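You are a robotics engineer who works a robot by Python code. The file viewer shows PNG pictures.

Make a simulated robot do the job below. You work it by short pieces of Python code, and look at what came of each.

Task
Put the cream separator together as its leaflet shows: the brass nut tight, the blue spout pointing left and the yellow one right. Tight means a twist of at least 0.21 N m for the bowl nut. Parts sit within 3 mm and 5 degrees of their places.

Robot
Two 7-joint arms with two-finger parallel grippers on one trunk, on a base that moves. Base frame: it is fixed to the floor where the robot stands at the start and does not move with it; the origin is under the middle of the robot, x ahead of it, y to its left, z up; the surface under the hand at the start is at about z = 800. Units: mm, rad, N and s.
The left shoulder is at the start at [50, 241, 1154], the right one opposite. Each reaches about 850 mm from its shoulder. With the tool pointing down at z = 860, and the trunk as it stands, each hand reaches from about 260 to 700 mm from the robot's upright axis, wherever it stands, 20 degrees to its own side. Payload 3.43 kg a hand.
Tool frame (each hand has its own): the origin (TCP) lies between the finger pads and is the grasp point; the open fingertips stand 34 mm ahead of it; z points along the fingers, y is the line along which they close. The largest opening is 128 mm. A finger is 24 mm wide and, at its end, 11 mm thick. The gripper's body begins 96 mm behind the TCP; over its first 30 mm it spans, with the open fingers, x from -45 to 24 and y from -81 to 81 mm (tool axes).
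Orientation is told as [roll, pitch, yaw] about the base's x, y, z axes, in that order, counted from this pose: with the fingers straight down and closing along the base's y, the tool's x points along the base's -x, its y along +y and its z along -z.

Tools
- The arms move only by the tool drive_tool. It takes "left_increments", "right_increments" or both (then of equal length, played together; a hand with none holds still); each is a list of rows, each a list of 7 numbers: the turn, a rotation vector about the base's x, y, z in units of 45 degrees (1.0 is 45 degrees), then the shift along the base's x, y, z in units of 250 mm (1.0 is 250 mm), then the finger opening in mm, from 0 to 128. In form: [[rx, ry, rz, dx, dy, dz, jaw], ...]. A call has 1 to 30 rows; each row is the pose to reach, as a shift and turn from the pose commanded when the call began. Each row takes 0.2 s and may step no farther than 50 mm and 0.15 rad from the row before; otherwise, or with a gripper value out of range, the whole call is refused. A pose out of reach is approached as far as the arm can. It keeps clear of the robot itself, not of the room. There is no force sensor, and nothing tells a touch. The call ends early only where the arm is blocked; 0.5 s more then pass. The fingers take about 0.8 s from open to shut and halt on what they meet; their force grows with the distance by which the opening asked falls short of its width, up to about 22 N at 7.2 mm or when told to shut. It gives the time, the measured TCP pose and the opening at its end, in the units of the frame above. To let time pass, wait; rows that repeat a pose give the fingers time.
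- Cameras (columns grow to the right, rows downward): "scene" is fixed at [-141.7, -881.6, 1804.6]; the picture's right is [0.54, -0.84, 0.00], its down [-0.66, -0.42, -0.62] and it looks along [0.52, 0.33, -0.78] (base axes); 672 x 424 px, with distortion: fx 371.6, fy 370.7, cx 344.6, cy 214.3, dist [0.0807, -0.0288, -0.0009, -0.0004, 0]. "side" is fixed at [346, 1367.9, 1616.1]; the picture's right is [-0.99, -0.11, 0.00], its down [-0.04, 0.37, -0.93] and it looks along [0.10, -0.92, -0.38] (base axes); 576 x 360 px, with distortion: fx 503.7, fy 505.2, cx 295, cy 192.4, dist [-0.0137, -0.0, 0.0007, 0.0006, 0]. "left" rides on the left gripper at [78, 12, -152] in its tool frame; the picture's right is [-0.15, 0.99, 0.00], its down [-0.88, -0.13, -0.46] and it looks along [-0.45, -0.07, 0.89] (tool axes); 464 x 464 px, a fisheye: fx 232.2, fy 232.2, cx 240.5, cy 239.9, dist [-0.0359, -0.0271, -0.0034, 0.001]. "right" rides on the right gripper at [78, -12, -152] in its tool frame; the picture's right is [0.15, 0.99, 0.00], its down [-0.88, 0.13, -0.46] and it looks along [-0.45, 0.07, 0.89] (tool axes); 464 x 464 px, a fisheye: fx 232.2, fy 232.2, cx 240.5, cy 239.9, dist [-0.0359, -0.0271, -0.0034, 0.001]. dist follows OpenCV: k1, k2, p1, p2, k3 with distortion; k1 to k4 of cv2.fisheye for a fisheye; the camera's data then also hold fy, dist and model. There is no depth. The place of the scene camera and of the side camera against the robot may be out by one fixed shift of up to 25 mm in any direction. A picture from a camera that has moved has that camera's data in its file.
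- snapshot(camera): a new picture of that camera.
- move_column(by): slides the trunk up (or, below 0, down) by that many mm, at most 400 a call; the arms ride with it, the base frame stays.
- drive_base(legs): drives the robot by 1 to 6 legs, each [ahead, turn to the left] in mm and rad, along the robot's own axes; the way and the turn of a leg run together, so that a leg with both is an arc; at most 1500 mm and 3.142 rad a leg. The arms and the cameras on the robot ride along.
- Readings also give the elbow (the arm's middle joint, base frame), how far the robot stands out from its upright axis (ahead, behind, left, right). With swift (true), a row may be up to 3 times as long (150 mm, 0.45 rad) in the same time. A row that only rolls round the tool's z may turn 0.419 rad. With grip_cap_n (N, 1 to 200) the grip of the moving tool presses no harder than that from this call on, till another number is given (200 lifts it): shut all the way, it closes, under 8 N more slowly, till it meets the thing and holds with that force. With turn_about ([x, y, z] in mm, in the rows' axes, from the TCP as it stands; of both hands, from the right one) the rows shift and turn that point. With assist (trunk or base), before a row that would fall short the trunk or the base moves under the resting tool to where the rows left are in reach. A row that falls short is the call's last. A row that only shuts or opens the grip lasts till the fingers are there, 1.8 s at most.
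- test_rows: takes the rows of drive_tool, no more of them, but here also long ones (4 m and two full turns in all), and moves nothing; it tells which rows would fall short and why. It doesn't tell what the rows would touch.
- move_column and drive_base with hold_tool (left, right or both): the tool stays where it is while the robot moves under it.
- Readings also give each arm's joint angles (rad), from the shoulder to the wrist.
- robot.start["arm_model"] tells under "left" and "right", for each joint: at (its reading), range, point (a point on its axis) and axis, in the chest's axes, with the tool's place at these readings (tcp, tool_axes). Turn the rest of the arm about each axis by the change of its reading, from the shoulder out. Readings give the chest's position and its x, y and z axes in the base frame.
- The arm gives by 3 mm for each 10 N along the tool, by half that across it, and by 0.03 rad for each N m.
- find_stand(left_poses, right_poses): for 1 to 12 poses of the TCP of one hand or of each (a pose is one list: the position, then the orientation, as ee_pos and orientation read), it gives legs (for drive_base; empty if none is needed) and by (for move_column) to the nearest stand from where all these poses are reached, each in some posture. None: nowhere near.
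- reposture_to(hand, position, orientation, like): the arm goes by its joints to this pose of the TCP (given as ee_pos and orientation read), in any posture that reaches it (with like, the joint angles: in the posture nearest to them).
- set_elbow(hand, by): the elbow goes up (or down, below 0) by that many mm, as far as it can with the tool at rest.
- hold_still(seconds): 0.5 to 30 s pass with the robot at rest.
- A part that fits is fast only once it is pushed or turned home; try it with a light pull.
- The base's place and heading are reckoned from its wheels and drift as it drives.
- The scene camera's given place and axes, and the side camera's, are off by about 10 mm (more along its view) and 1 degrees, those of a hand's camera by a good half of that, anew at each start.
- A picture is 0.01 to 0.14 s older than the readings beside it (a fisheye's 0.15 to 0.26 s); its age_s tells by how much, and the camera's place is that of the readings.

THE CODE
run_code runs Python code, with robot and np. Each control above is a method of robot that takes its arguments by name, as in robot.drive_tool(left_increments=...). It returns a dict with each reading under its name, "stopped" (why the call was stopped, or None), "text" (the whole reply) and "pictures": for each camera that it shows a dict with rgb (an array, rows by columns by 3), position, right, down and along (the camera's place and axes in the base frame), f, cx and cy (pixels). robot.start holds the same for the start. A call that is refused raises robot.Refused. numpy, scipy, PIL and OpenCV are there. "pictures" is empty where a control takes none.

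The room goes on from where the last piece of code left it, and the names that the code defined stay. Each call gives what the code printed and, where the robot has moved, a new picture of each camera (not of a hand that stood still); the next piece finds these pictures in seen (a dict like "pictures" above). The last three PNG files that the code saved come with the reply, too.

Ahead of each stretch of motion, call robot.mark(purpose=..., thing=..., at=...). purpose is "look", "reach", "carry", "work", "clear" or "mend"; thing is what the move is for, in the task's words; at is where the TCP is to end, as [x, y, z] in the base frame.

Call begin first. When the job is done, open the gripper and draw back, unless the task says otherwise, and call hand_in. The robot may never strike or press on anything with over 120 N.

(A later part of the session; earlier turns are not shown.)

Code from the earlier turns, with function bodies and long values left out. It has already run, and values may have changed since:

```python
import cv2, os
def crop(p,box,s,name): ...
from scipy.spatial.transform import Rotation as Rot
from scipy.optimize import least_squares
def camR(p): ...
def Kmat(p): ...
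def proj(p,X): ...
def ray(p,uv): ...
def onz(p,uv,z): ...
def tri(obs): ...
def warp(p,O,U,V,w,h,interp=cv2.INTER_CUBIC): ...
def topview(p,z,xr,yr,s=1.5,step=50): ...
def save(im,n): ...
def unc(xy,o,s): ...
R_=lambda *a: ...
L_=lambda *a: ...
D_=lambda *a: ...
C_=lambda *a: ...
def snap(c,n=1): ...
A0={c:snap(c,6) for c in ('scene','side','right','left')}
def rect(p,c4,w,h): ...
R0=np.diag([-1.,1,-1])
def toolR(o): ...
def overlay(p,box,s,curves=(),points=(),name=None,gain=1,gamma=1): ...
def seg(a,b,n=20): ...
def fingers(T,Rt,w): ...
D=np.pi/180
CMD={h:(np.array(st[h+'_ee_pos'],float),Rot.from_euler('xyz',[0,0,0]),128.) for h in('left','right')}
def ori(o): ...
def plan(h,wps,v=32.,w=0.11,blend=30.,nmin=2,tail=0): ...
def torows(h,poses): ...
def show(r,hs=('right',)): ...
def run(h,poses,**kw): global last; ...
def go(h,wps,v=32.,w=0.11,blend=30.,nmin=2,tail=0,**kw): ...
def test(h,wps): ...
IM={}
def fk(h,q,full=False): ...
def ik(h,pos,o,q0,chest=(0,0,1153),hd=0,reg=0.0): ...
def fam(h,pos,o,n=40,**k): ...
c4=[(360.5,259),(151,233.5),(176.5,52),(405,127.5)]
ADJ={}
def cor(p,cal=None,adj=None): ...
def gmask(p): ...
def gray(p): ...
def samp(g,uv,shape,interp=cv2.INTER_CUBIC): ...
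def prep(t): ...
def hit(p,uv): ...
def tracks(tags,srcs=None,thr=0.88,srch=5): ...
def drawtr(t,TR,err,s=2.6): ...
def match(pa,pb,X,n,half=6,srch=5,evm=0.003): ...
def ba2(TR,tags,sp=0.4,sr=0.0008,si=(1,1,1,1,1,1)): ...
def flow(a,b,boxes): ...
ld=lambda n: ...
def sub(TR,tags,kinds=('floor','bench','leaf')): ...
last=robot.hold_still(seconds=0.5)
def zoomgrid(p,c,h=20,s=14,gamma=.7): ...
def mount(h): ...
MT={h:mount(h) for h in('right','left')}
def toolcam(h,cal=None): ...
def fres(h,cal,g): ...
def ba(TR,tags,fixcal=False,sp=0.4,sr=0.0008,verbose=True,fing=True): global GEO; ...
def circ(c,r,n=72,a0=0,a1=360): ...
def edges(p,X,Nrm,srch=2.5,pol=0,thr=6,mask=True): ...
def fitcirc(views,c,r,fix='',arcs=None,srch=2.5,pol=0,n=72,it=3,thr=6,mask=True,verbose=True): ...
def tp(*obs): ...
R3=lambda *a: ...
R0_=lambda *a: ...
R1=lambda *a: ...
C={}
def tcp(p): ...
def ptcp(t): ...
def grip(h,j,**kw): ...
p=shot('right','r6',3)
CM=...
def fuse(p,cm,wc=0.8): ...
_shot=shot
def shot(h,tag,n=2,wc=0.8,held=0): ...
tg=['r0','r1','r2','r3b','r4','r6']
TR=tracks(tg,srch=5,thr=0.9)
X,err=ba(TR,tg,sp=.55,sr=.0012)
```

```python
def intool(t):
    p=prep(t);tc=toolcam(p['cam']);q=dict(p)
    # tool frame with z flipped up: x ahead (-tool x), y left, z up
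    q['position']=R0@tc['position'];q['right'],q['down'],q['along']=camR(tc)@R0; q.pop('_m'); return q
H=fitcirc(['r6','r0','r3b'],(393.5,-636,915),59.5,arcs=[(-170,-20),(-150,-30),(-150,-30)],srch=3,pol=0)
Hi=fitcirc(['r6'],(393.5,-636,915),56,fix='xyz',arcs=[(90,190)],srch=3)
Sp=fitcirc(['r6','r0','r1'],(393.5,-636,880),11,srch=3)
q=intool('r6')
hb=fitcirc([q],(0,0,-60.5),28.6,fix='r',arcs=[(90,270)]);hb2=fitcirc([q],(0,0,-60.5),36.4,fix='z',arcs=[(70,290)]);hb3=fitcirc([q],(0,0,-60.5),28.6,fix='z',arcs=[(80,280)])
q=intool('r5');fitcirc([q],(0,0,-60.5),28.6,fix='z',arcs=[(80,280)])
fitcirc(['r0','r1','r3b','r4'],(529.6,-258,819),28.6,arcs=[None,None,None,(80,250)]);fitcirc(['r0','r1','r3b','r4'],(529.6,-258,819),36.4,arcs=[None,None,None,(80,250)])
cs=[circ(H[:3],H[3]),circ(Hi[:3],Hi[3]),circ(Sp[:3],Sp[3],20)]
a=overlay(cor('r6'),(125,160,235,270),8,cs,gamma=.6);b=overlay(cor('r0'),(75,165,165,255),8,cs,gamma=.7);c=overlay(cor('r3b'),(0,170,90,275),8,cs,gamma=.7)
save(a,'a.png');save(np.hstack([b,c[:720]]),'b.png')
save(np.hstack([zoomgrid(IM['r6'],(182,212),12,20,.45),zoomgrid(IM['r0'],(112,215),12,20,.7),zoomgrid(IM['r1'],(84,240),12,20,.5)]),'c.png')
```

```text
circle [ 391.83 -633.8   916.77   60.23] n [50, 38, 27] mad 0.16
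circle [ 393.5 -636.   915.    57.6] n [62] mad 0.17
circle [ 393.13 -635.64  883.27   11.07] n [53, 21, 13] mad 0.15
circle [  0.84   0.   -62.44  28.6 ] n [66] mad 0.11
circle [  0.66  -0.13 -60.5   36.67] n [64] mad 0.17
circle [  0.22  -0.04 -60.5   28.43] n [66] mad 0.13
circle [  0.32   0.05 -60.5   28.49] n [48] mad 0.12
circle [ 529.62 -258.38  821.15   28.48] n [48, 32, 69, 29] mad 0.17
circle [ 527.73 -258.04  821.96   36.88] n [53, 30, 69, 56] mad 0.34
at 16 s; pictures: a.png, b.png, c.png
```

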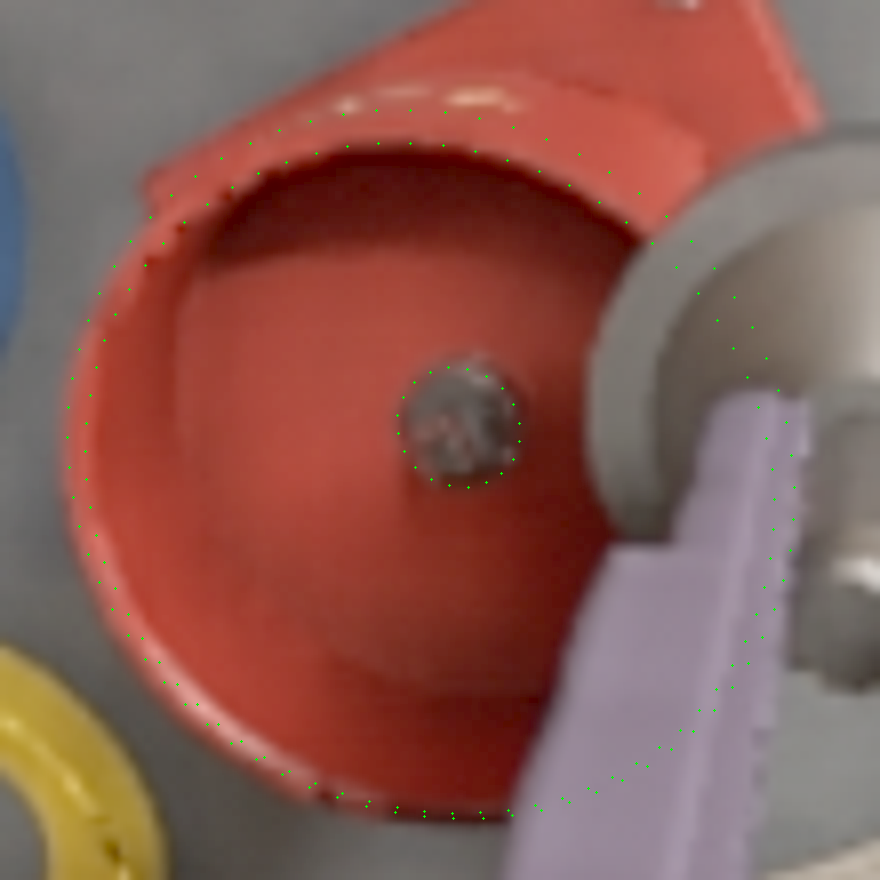

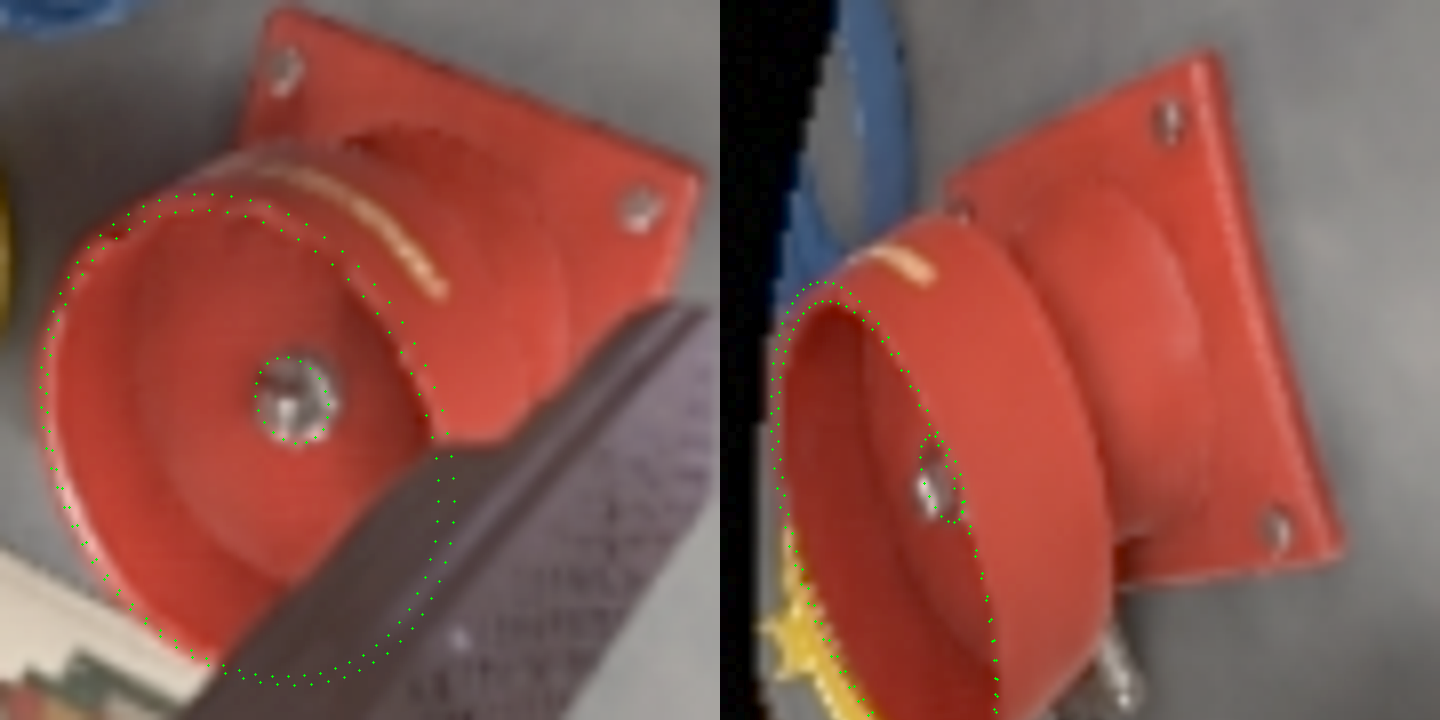

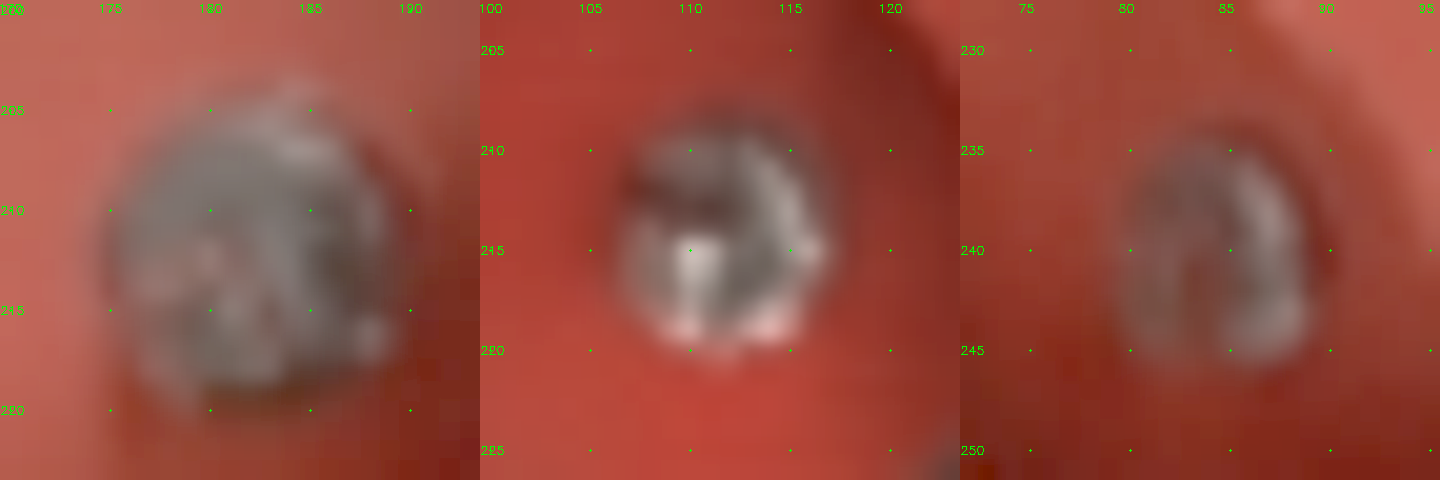

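```python
def fitmulti(par,items,fix=(),it=3,n=60,verbose=True,srch=2.5,draw=None):
    """par: dict with x,y and names; items: (view,zname,rname,arc,pol)"""
    par=dict(par);keys=[k for k in par if k not in fix]
    for k in range(it):
        E=[]
        for v,zn,rn,arc,pol in items:
            p=prep(v) if isinstance(v,str) else v
            U=circ((0,0,0),1,max(8,int(n*(arc[1]-arc[0])/180)),*arc);c=np.array([par['x'],par['y'],par[zn]])
            e,n2,ok=edges(p,c+U*par[rn],U,srch if k==0 else 1.5,pol);E.append((p,zn,rn,U[ok],e[ok],n2[ok]))
        def res(y,split=False):
            q=dict(par);q.update(zip(keys,y))
            r=[np.sum((proj(p,np.array([q['x'],q['y'],q[zn]])+U*q[rn])-e)*n2,1) if len(U) else np.zeros(0) for p,zn,rn,U,e,n2 in E]
            return r if split else np.concatenate(r)
        s=least_squares(res,[par[k] for k in keys],loss='cauchy',f_scale=.3);par.update(zip(keys,s.x))
    if verbose: print({k:round(float(v),2) for k,v in par.items()},[(len(r),round(float(np.median(r)),2) if len(r) else None) for r in res(s.x,True)],'mad',round(float(np.median(np.abs(s.fun))),2))
    return par
hp=fitmulti(dict(x=393,y=-635.5,zr=915,ri=56.5,ro=59.5,zc=880,rc=11),[('r6','zr','ri',(85,185),1),('r6','zr','ro',(-150,-50),0),('r0','zr','ri',(70,170),1),('r0','zr','ro',(-150,-60),0),('r3b','zr','ri',(20,150),1),('r3b','zr','ro',(-80,-30),0),('r1','zr','ri',(70,170),1),('r6','zc','rc',(0,359),0),('r0','zc','rc',(0,359),0),('r1','zc','rc',(0,359),0)])
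cs=[circ((hp['x'],hp['y'],hp[z]),hp[r],n) for z,r,n in(('zr','ri',72),('zr','ro',72),('zc','rc',20))]+[circ((hp['x'],hp['y'],875),hp['ri'],50),circ((hp['x'],hp['y'],890),5,10)]
a=overlay(cor('r6'),(125,160,235,270),8,cs,gamma=.6);b=overlay(cor('r0'),(75,165,165,255),8,cs,gamma=.7);c=overlay(cor('r3b'),(0,170,90,275),8,cs,gamma=.7)
save(a,'a.png');save(np.hstack([b,c[:720]]),'b.png')
print(tp(('r6',(180.3,213.8)),('r0',(109.3,215.5)),('r3b',unc((215,487),(0,170),8))))
```

```text
{'x': 393.08, 'y': -635.33, 'zr': 914.41, 'ri': 56.66, 'ro': 60.91, 'zc': 883.66, 'rc': 11.1} [(27, 0.0), (29, -0.45), (12, 0.07), (19, 0.14), (37, -0.1), (15, -0.24), (20, 0.08), (90, -0.01), (34, -0.09), (25, 0.24)] mad 0.21
(array([ 393.229, -637.286,  885.987]), [1.1, 1.0, 0.5])
at 16 s; pictures: a.png, b.png
```

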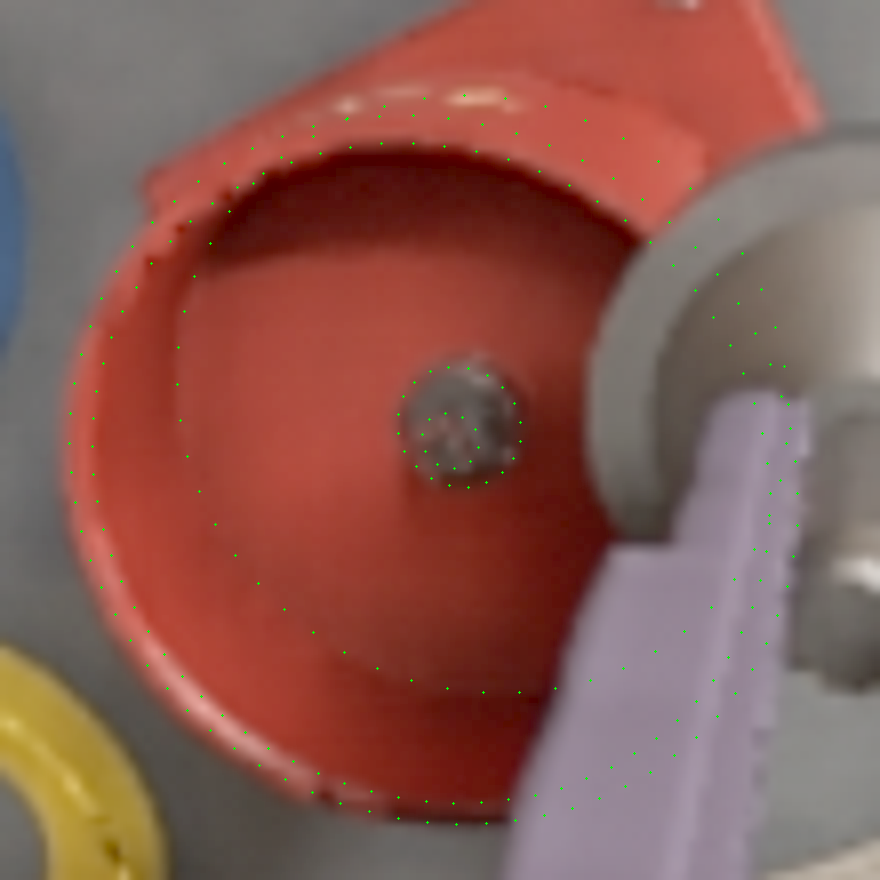

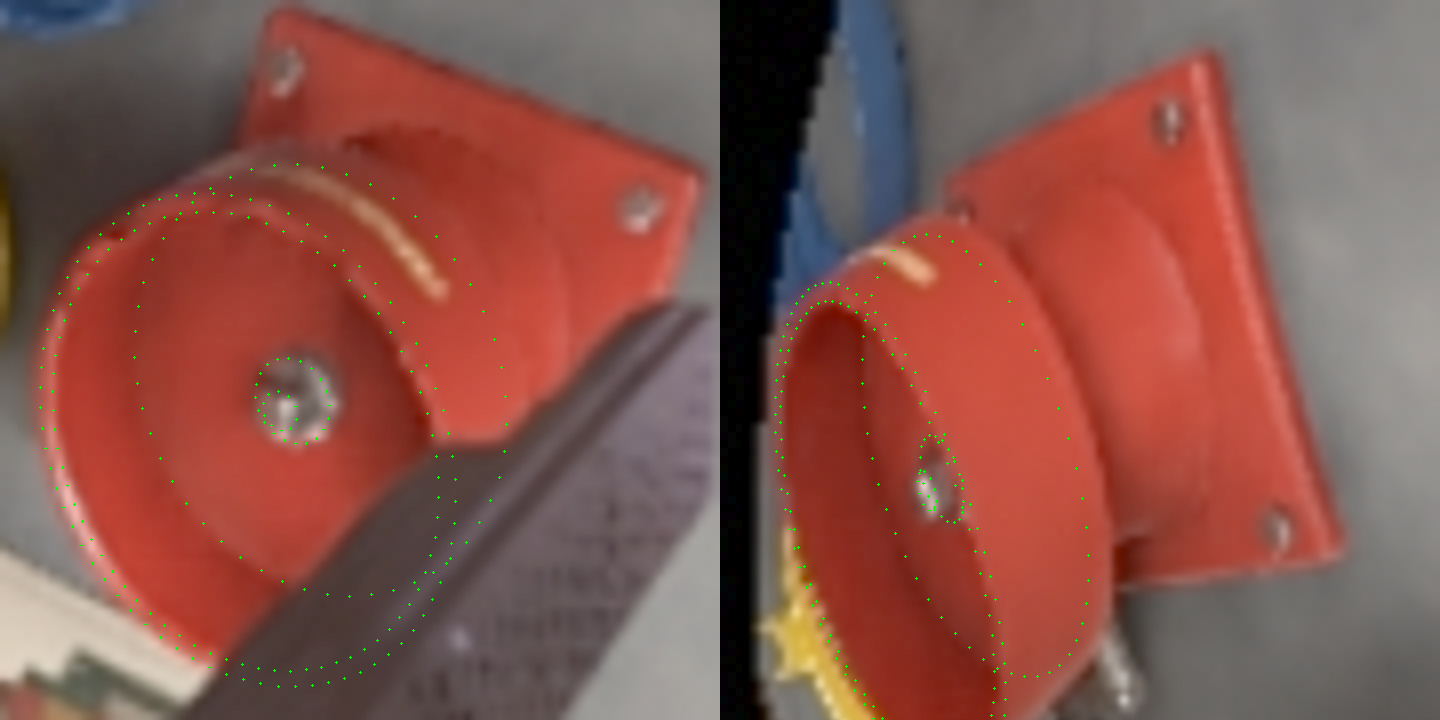

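```python
HX=np.array([393.1,-635.5])
go('right',[((393,-635,1012),-50,0),((393,-635,976),-50,0)],v=25,blend=15)
p=shot('right','r7',3,held=42)
def addviews(new,old,**k):
    global TR,X,err
    T2=tracks(old+new,srcs=new,srch=5,thr=0.9);T2=[t for t in T2 if any(o in t[2] for o in old)]
    TR=TR+T2
    for t in new:
        if t not in tg: tg.append(t)
    return len(T2)
def locate(t,refs,verbose=True,zr=None):
    """pose of one picture against earlier, already adjusted pictures"""
    ADJ.pop(t,None);prep(t)
    T2=[tr for tr in tracks(refs+[t],srcs=[t],srch=5,thr=0.9)]
    Pr={r:cor(r) for r in refs};use=[tr for tr in T2 if len(tr[2])>=3]
    Xs=[];UV=[]
    for k,X0,ob in use:
        o=[(Pr[r],uv) for r,uv in ob.items() if r!=t];Xq,e=tri(o)
        ds=[ray(*a)[0] for a in o];ang=max(np.arccos(np.clip(a@b,-1,1)) for a in ds for b in ds)
        if k=='floor': Xq=onz(o[0][0],o[0][1],0)[0]
        elif max(e)>.6 or ang<.15: continue
        Xs.append(Xq);UV.append(ob[t])
    Xs=np.array(Xs);UV=np.array(UV)
    def res(a):
        r=((proj(cor(IM[t],None,a),Xs)-UV)/.35).ravel();return np.r_[np.sign(r)*np.sqrt(2*np.log1p(r*r/2)),a/([.0015]*3+[.7]*3)]
    s=least_squares(res,np.zeros(6),x_scale=[.002]*3+[1]*3);ADJ[t]=s.x
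    if verbose: print(t,'n',len(Xs),'adj',s.x*([1/D]*3+[1]*3),'mad',round(float(np.median(np.abs(s.fun[:-6]))*.35),2),end=' ');ptcp(t)
locate('r7',['r0','r1','r3b','r4','r6'])
h7=fitmulti(hp,[('r7','zr','ri',(60,200),1),('r7','zr','ro',(-170,-100),0),('r7','zr','ro',(0,70),0)],fix=('zr','ri','ro','zc','rc'))
T,Rt=tcp('r7');b7=fitcirc(['r7'],(T[0],T[1],T[2]-60.5),28.5,fix='z',arcs=[(30,230)],mask=False)
cs=[circ((hp['x'],hp['y'],hp[z]),hp[r],n) for z,r,n in(('zr','ri',72),('zr','ro',72))]
overlay(cor('r7'),(160,130,320,290),7,cs+[circ(b7[:3],b7[3])],name='a.png',gamma=.7)
```

```text
right [394.9, -636.7, 975.8] [ -0.11   0.   -49.79] w 14.2 cmd [ 393. -635.  976.] q [1.773, 1.435, -1.621, 1.196, -1.602, 1.721, -2.513]
t 18.2 stopped None base [0.7, -0.1, -0.003] chest [-0.3, -0.7, 1156.6]
r7 n 21 adj [ 0.12   0.059  0.021 -0.459  0.458  0.982] mad 0.12 tcp from camera [ 394.558 -636.841  975.1  ] [ -0.105  -0.114 -49.908]
{'x': 392.97, 'y': -635.29, 'zr': 914.41, 'ri': 56.66, 'ro': 60.91, 'zc': 883.66, 'rc': 11.1} [(46, -0.07), (19, -0.7), (10, 0.06)] mad 0.34
circle [ 394.5  -637.18  914.6    28.35] n [63] mad 0.14
at 18 s; pictures: scene, right, side, a.png
```

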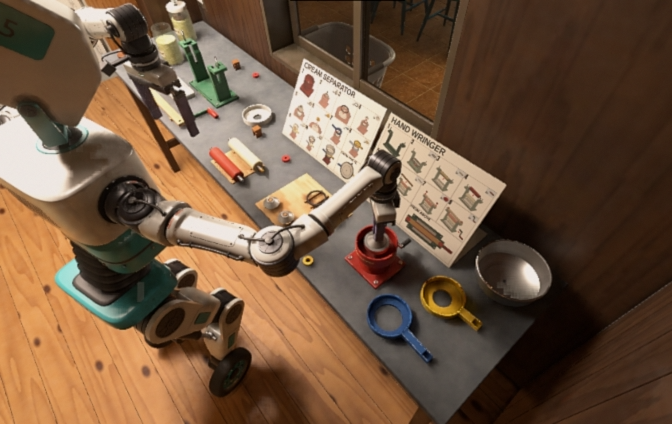

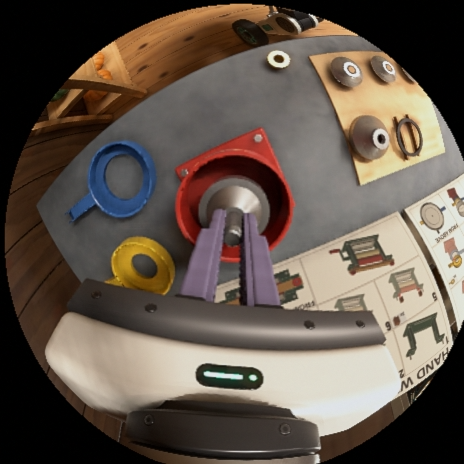

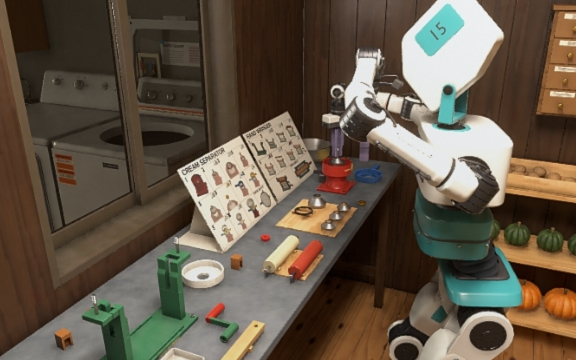

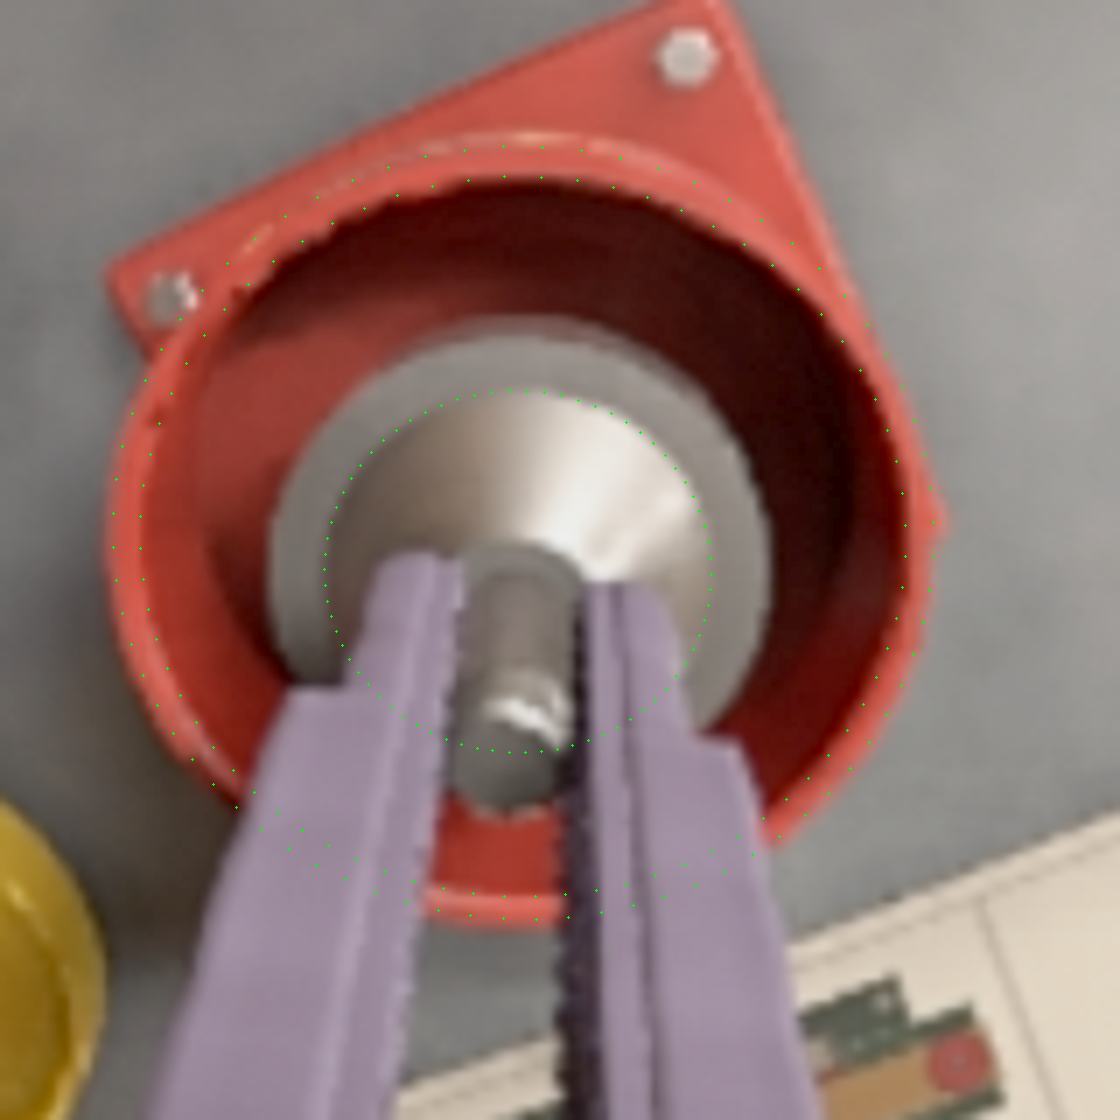

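```python
hp=fitmulti(dict(hp,ro=62),[('r7','zr','ri',(20,230),1),('r7','zr','ro',(-170,-110),0),('r7','zr','ro',(0,50),0),('r6','zr','ri',(85,185),1),('r6','zr','ro',(-150,-50),0),('r0','zr','ri',(70,170),1),('r0','zr','ro',(-150,-60),0),('r3b','zr','ri',(20,150),1),('r6','zc','rc',(0,359),0)],srch=1.5)
d=np.array([hp['x'],hp['y']])-b7[:2];print(d)
c=CMD['right'][0][:2]+d
go('right',[((*c,971),-50,0),((*c,957),-50,0)],v=5,blend=2)
p=shot('right','r8',3,held=42);locate('r8',['r0','r3b','r4','r6','r7'])
fitcirc([intool('r8')],(0,0,-60.5),28.5,fix='r',arcs=[(80,280)]);fitcirc([intool('r7')],(0,0,-60.5),28.5,fix='r',arcs=[(80,280)])
a=overlay(cor('r7'),(180,160,290,270),6,gamma=.7);b=overlay(cor('r8'),(180,160,290,270),6,gamma=.7);save(np.hstack([a,b]),'a.png')
```

```text
{'x': 393.02, 'y': -635.15, 'zr': 914.34, 'ri': 56.63, 'ro': 61.03, 'zc': 884.05, 'rc': 11.11} [(63, -0.04), (19, -0.65), (6, 0.3), (27, 0.12), (29, -0.45), (12, 0.14), (28, 0.19), (38, -0.05), (91, 0.02)] mad 0.23
[-1.489  2.025]
right [390.8, -632.0, 969.1] [ -0.17  -0.8  -49.73] w 14.2 cmd [ 391.511 -632.975  957.   ] q [1.749, 1.456, -1.623, 1.237, -1.6, 1.686, -2.494]
t 19.7 stopped None base [0.7, -0.1, -0.003] chest [-1.4, 1.5, 1157.1]
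r8 n 69 adj [ 0.296  0.081  0.146  0.18   1.785 -1.528] mad 0.08 tcp from camera [ 392.187 -632.941  967.379] [ -0.234  -0.872 -49.768]
circle [ -0.04  -0.07 -58.58  28.5 ] n [59] mad 0.13
circle [  0.57  -0.12 -61.83  28.5 ] n [63] mad 0.14
at 20 s; pictures: scene, right, side, a.png
```

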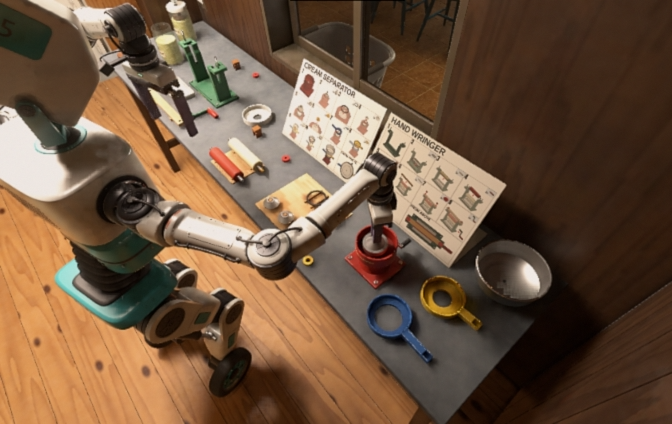

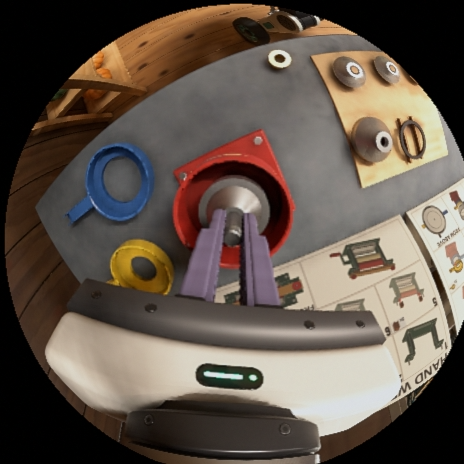

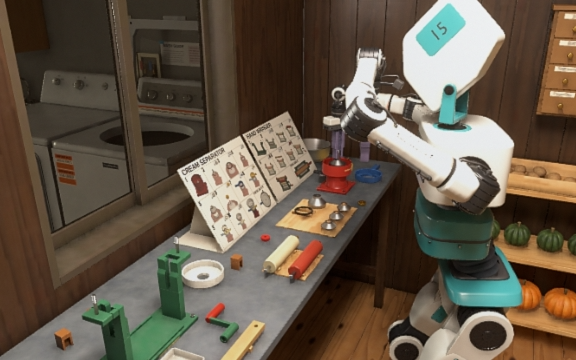

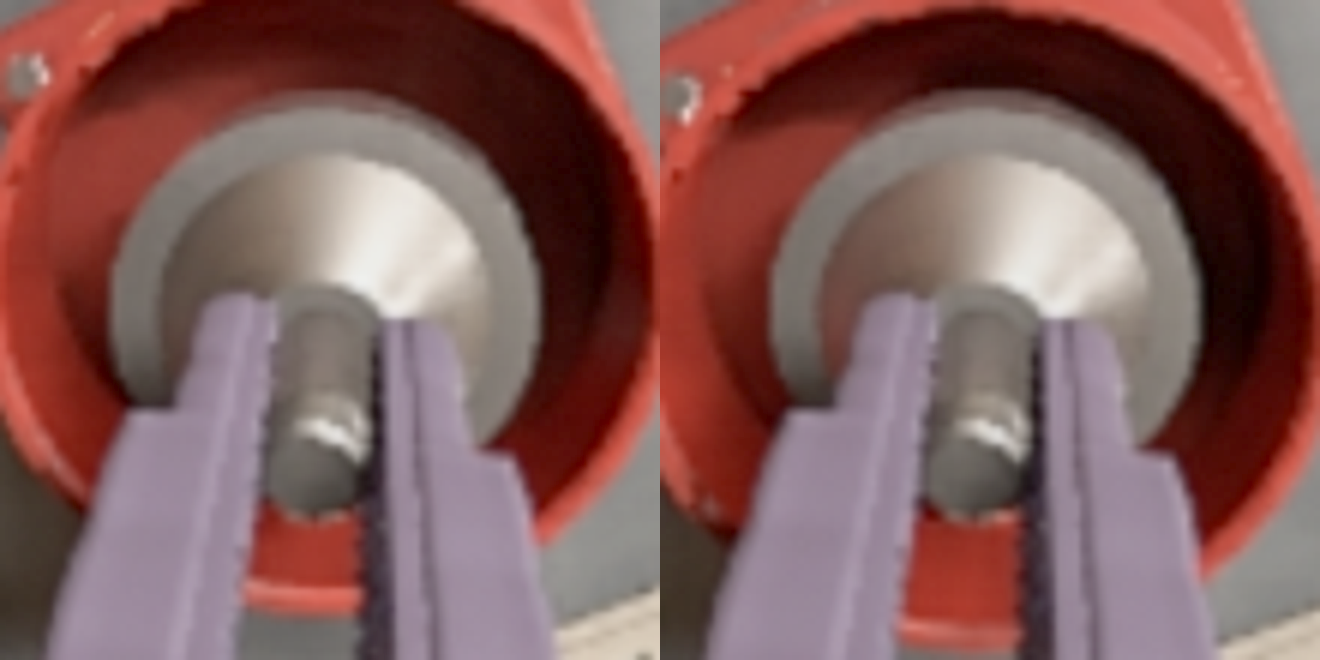

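```python
robot.mark(purpose='mend',thing='bowl base',at=[393,-635.2,957])
go('right',[((392,-633.7,970),-50,0),((393,-635.2,971.5),-50,0)],v=6,blend=1,tail=2)
p=shot('right','r9',3,held=42);locate('r9',['r0','r3b','r4','r6','r7'])
def relh(t,verbose=True):
    return fitmulti(hp,[(t,'zr','ri',(20,230),1),(t,'zr','ro',(-170,-110),0),(t,'zr','ro',(0,50),0)],fix=('zr','ri','ro','zc','rc'),verbose=verbose)
for t in('r7','r8','r9'):
    h=relh(t);T,Rt=tcp(t);b=fitcirc([t],(T[0],T[1],T[2]-60.5),28.5,fix='z',arcs=[(30,230)],mask=False);print(t,'off',b[:2]-[h['x'],h['y']])
fitcirc([intool('r9')],(0,0,-60.5),28.5,fix='r',arcs=[(80,280)])
flow(IM['r7'],IM['r9'],[(235,208)])
```

```text
right [393.3, -636.1, 972.2] [  0.     0.   -49.79] w 14.2 cmd [ 393.  -635.2  971.5] q [1.756, 1.44, -1.613, 1.203, -1.6, 1.712, -2.512]
t 21.2 stopped None base [0.7, -0.1, -0.003] chest [0.9, -1.1, 1155.9]
r9 n 69 adj [ 0.065  0.095  0.069  0.153 -0.136  0.259] mad 0.07 tcp from camera [ 393.753 -635.853  971.753] [ -0.129  -0.091 -49.862]
{'x': 393.1, 'y': -635.13, 'zr': 914.34, 'ri': 56.63, 'ro': 61.03, 'zc': 884.05, 'rc': 11.11} [(62, -0.08), (19, -0.72), (6, 0.34)] mad 0.3
circle [ 394.5  -637.18  914.6    28.35] n [63] mad 0.14
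r7 off [ 1.404 -2.043]
{'x': 393.53, 'y': -635.63, 'zr': 914.34, 'ri': 56.63, 'ro': 61.03, 'zc': 884.05, 'rc': 11.11} [(61, -0.05), (18, -0.5), (4, 0.4)] mad 0.35
circle [ 392.88 -634.21  906.88   28.68] n [59] mad 0.13
r8 off [-0.65   1.424]
{'x': 393.21, 'y': -635.32, 'zr': 914.34, 'ri': 56.63, 'ro': 61.03, 'zc': 884.05, 'rc': 11.11} [(62, -0.1), (17, -0.64), (5, 0.33)] mad 0.28
circle [ 393.9  -636.37  911.25   28.52] n [59] mad 0.1
r9 off [ 0.691 -1.054]
circle [  0.34  -0.09 -60.31  28.5 ] n [60] mad 0.11
(235, 208) 0.999 [0.008 0.111]
at 21 s; pictures: scene, right, side
```

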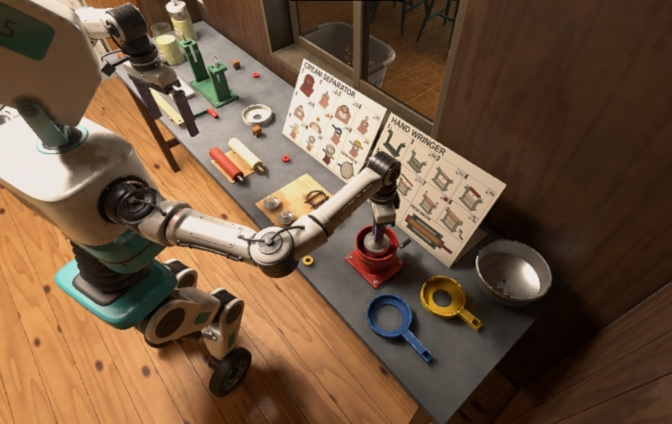

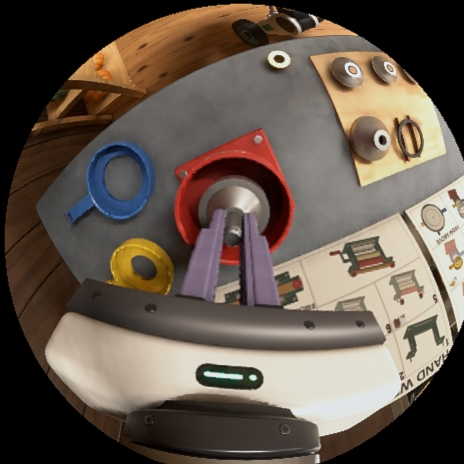

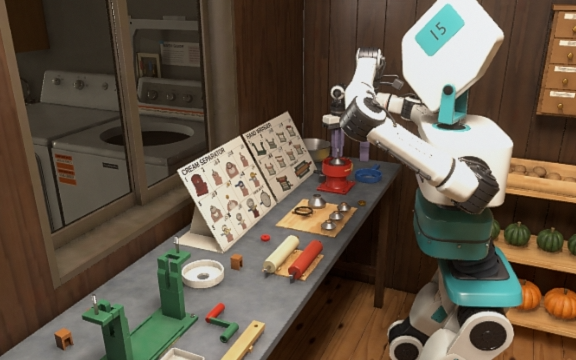

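```python
def axview(p,c,half=20,s=12,gamma=.6,zs=(),rs=()):
    # view along the line of sight to c, with the vertical upright
    c=np.array(c,float);a=c-p['position'];a/=np.linalg.norm(a);r=np.cross(a,[0,0,1.]);r/=np.linalg.norm(r);d=np.cross(a,r)
    n=int(2*half*s);im=warp(p,c-half*r-half*d,r/s,d/s,n,n,cv2.INTER_LANCZOS4).astype(float)
    im=(255*(im/255.)**gamma).astype(np.uint8).copy()
    def f(X):
        v=X-p['position'];q=p['position']+v*(((c-p['position'])@a)/(v@a))[:,None]-c;return np.c_[q@r+half,q@d+half]*s
    for z in zs:
        q=f(np.array([[c[0],c[1],z]]))[0];cv2.line(im,(0,int(q[1])),(14,int(q[1])),(0,255,0),1);cv2.putText(im,str(z),(16,int(q[1])+4),0,.4,(0,255,0),1);cv2.circle(im,(int(q[0]),int(q[1])),1,(0,255,0),-1)
    for cc in rs:
        for q in f(cc): cv2.circle(im,(int(q[0]),int(q[1])),1,(0,255,255),-1)
    return im
c0=(393.1,-635.3,885)
ims=[axview(cor(t),c0,20,11,g,zs=(875,885,895)) for t,g in(('r6',.5),('r0',.8),('r1',.55),('r3b',.8))]
sc=A0['scene'];cs_=onz(sc,[unc((224,205),(335,210),5.5)],885)[0]
ims.append(axview(sc,cs_,20,11,.8,zs=(875,885,895)))
lf=rect(IM['r2'],c4,2100,1500)[260:400,225:365];ims.append(cv2.resize(lf,(440,440),interpolation=cv2.INTER_CUBIC))
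save(np.vstack([np.hstack(ims[:3]),np.hstack(ims[3:])]),'a.png')
cb=(529.6,-258.2,835)
ims=[axview(cor(t),cb,55,6,.9,zs=(800,810,820,830,840,860,880)) for t in('r2','r0')]
sd=A0['side'];cs2=onz(sd,[unc((266,800),(265,130),9)],825)[0];ims.append(axview(sd,(cs2[0],cs2[1],835),55,6,.9,zs=(800,810,820,830,840,860,880)))
save(np.hstack(ims),'b.png')
```

```text
at 21 s; pictures: a.png, b.png
```

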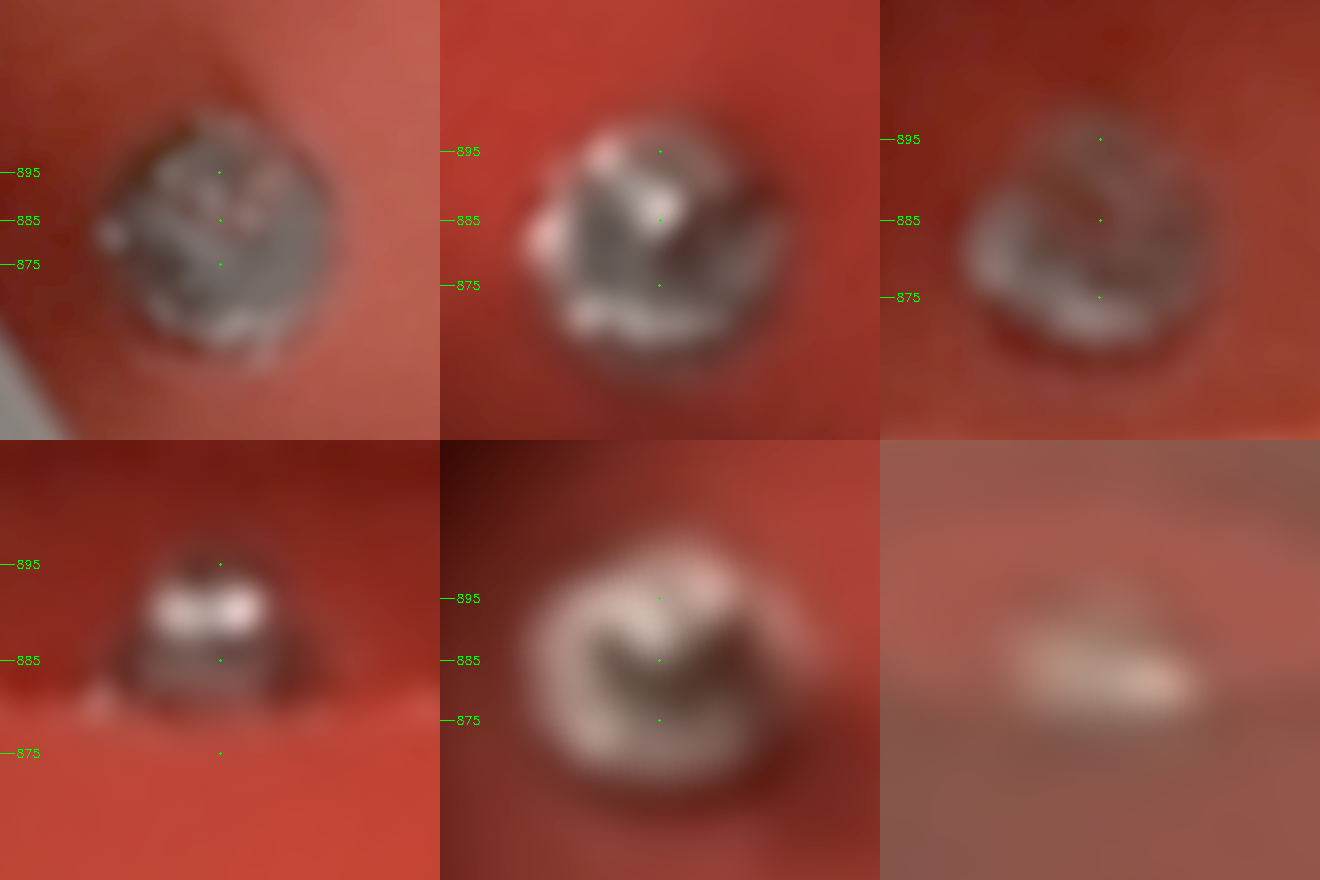

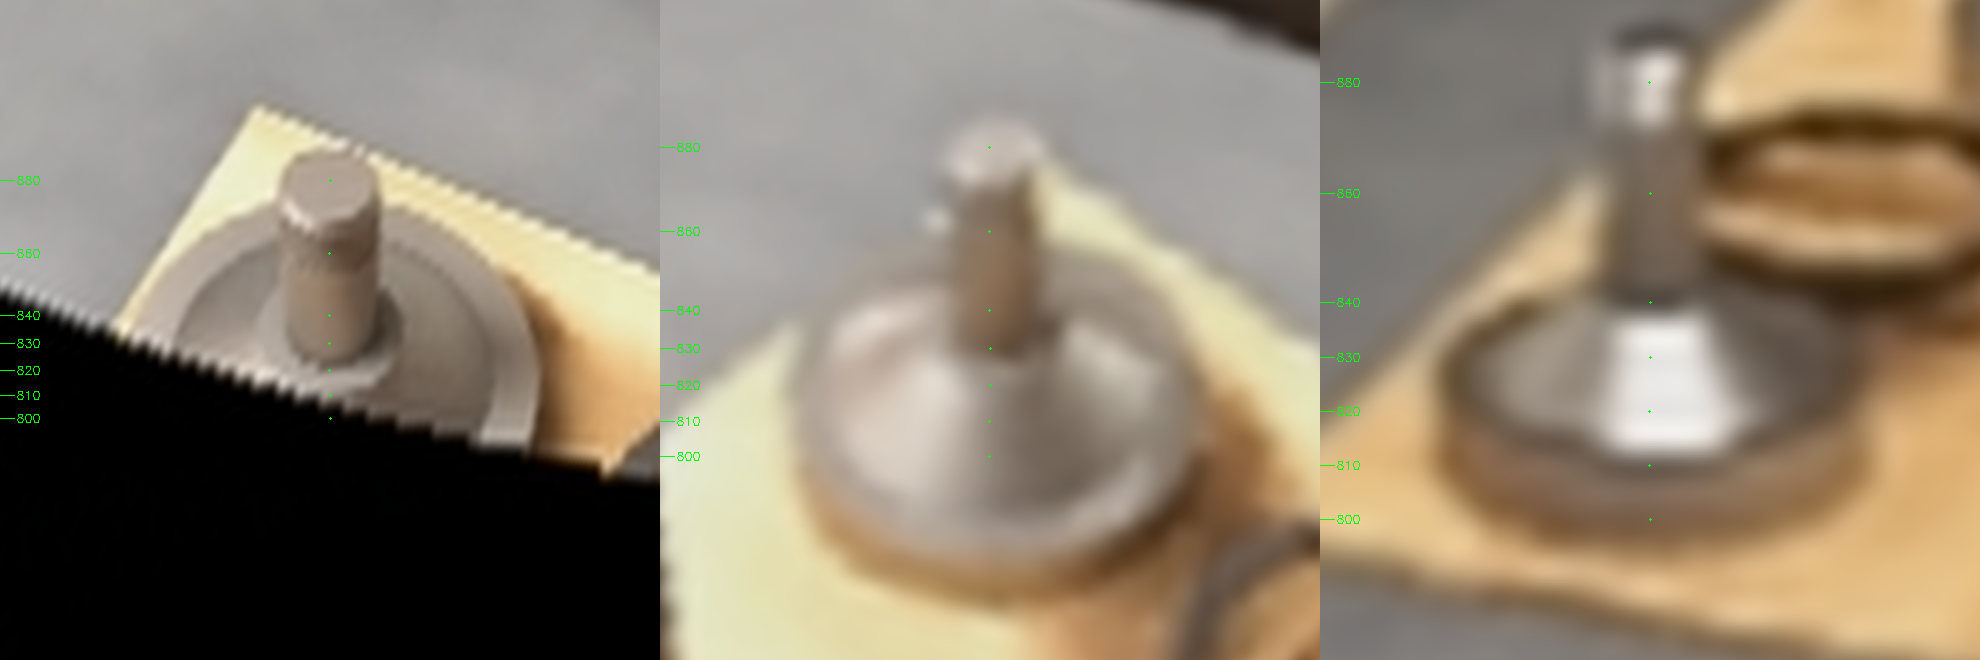

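```python
go('right',[((392.4,-634.4,971),-30,0)],w=.1,tail=1)
p=shot('right','r10',3,held=42);locate('r10',['r0','r3b','r4','r6','r7'])
def relh(t,verbose=True):
    y=Rot.from_matrix(tcp(t)[1]@R0).as_euler('xyz')[2]/D
    return fitmulti(hp,[(t,'zr','ri',(y+70,y+280),1),(t,'zr','ro',(y-120,y-60),0),(t,'zr','ro',(y+50,y+100),0)],fix=('zr','ri','ro','zc','rc'),verbose=verbose)
def baseoff(t):
    h=relh(t,False);T,Rt=tcp(t);y=Rot.from_matrix(Rt@R0).as_euler('xyz')[2]/D
    b=fitcirc([t],(T[0],T[1],T[2]-60.5),28.5,fix='z',arcs=[(y+80,y+280)],mask=False);o=b[:2]-[h['x'],h['y']];print(t,'housing',h['x'],h['y'],'off',o);return o
o=baseoff('r10')
c=CMD['right'][0][:2]-o*.8
go('right',[((*c,969.5),-30,0),((*c,964),-30,0)],v=3,blend=.5,tail=1)
p=shot('right','r11',3,held=42);locate('r11',['r0','r3b','r4','r6','r7']);o=baseoff('r11')
```

```text
right [392.1, -634.5, 972.1] [  0.     0.17 -30.02] w 14.2 cmd [ 392.4 -634.4  971. ] q [1.74, 1.445, -1.595, 1.213, -1.602, 1.714, -2.852]
t 22.9 stopped None base [0.7, -0.1, -0.003] chest [0.9, -1.1, 1155.9]
r10 n 56 adj [ 0.128 -0.015  0.042 -0.127  0.368  0.103] mad 0.08 tcp from camera [ 392.761 -635.038  971.27 ] [ -0.014   0.003 -30.001]
circle [ 392.89 -635.27  910.77   28.37] n [68] mad 0.15
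r10 housing 393.0157381074662 -635.4190375030809 off [-0.121  0.152]
right [393.6, -634.5, 965.6] [ -0.06  -0.11 -30.02] w 14.2 cmd [ 392.497 -634.522  964.   ] q [1.726, 1.449, -1.599, 1.218, -1.599, 1.693, -2.85]
t 24.1 stopped None base [0.7, -0.1, -0.003] chest [0.8, -0.9, 1155.9]
r11 n 55 adj [ 0.121  0.013  0.061 -0.739  0.516 -0.086] mad 0.06 tcp from camera [ 393.293 -635.181  965.328] [ -0.049  -0.179 -30.019]
circle [ 393.87 -635.59  904.83   28.56] n [67] mad 0.13
r11 housing 393.007194062875 -635.3827671812825 off [ 0.863 -0.208]
at 24 s; pictures: scene, right, side
```

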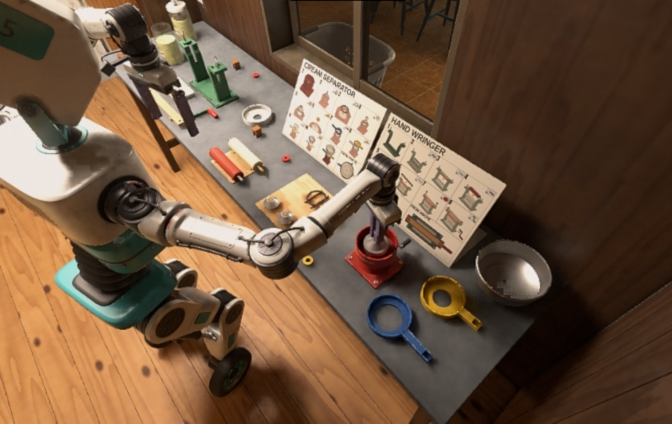

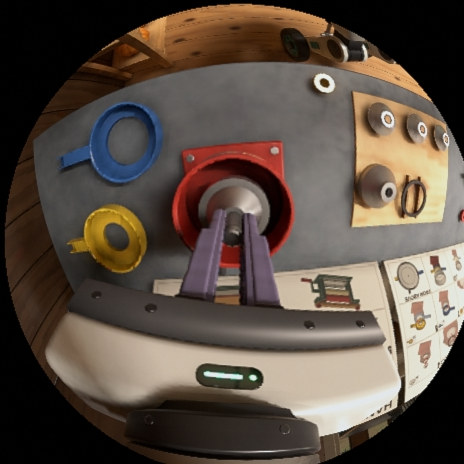

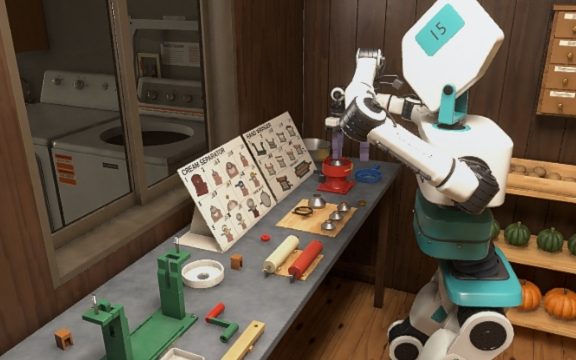

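```python
robot.mark(purpose='carry',thing='bowl base',at=[393,-635.2,956])
go('right',[((*c,959.5),-30,0)],v=3,tail=1)
p=shot('right','r12',3,held=42);locate('r12',['r0','r3b','r4','r6','r7','r10']);o=baseoff('r12')
```

```text
right [394.0, -636.3, 958.7] [ -0.11  -0.17 -30.02] w 14.2 cmd [ 392.497 -634.522  959.5  ] q [1.714, 1.45, -1.604, 1.222, -1.595, 1.676, -2.848]
t 25.1 stopped None base [0.7, -0.1, -0.003] chest [1.0, -1.2, 1155.9]
r12 n 70 adj [ 0.095  0.     0.074 -0.018  1.005 -1.141] mad 0.06 tcp from camera [ 393.614 -635.707  959.869] [ -0.113  -0.25  -30.003]
circle [ 394.16 -636.21  899.37   28.53] n [68] mad 0.15
r12 housing 393.1148317230052 -635.5791963630006 off [ 1.04  -0.626]
at 25 s; pictures: scene, right, side
```

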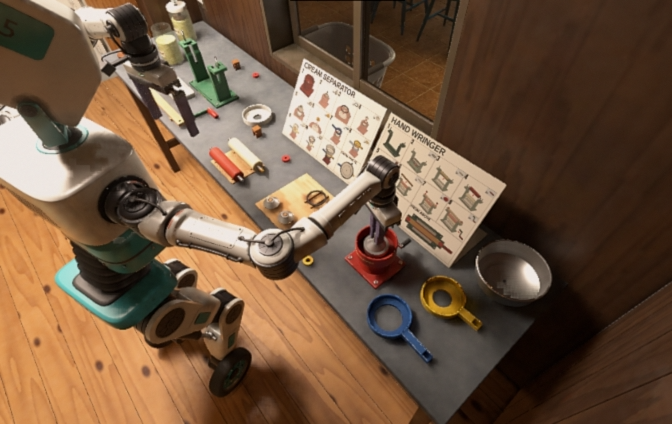

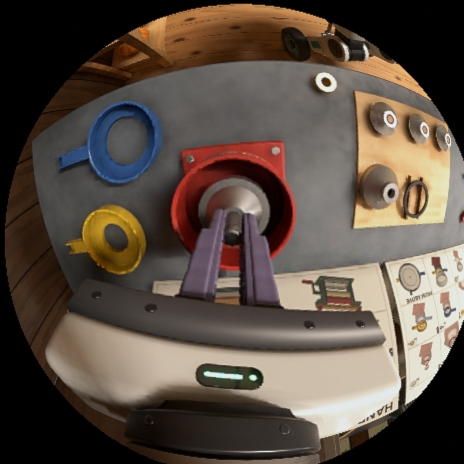

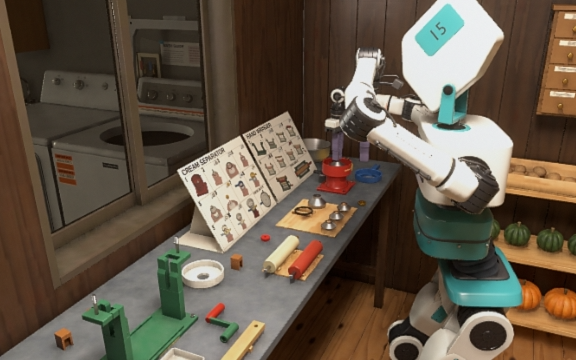

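```python
robot.mark(purpose='work',thing='bowl base',at=[393,-635.2,955])
go('right',[((*c,951),-30,0)],v=4,tail=1)
p=shot('right','r13',3,held=42);locate('r13',['r0','r3b','r4','r6','r7','r10']);o=baseoff('r13');flow(IM['r10'],IM['r13'],[(235,208)])
```

```text
right [393.4, -635.3, 957.9] [ -0.23  -0.29 -30.08] w 14.2 cmd [ 392.497 -634.522  951.   ] q [1.703, 1.449, -1.606, 1.218, -1.593, 1.665, -2.85]
t 26.4 stopped None base [0.7, -0.1, -0.003] chest [-0.5, 0.7, 1156.0]
r13 n 67 adj [ 0.108 -0.027  0.017 -0.518  1.189 -0.74 ] mad 0.05 tcp from camera [ 393.493 -635.615  956.926] [ -0.135  -0.323 -30.025]
circle [ 394.11 -636.14  896.43   28.51] n [68] mad 0.14
r13 housing 392.9827843160814 -635.3900028390925 off [ 1.123 -0.746]
(235, 208) 0.994 [-0.057 -0.045]
at 26 s; pictures: scene, side
```

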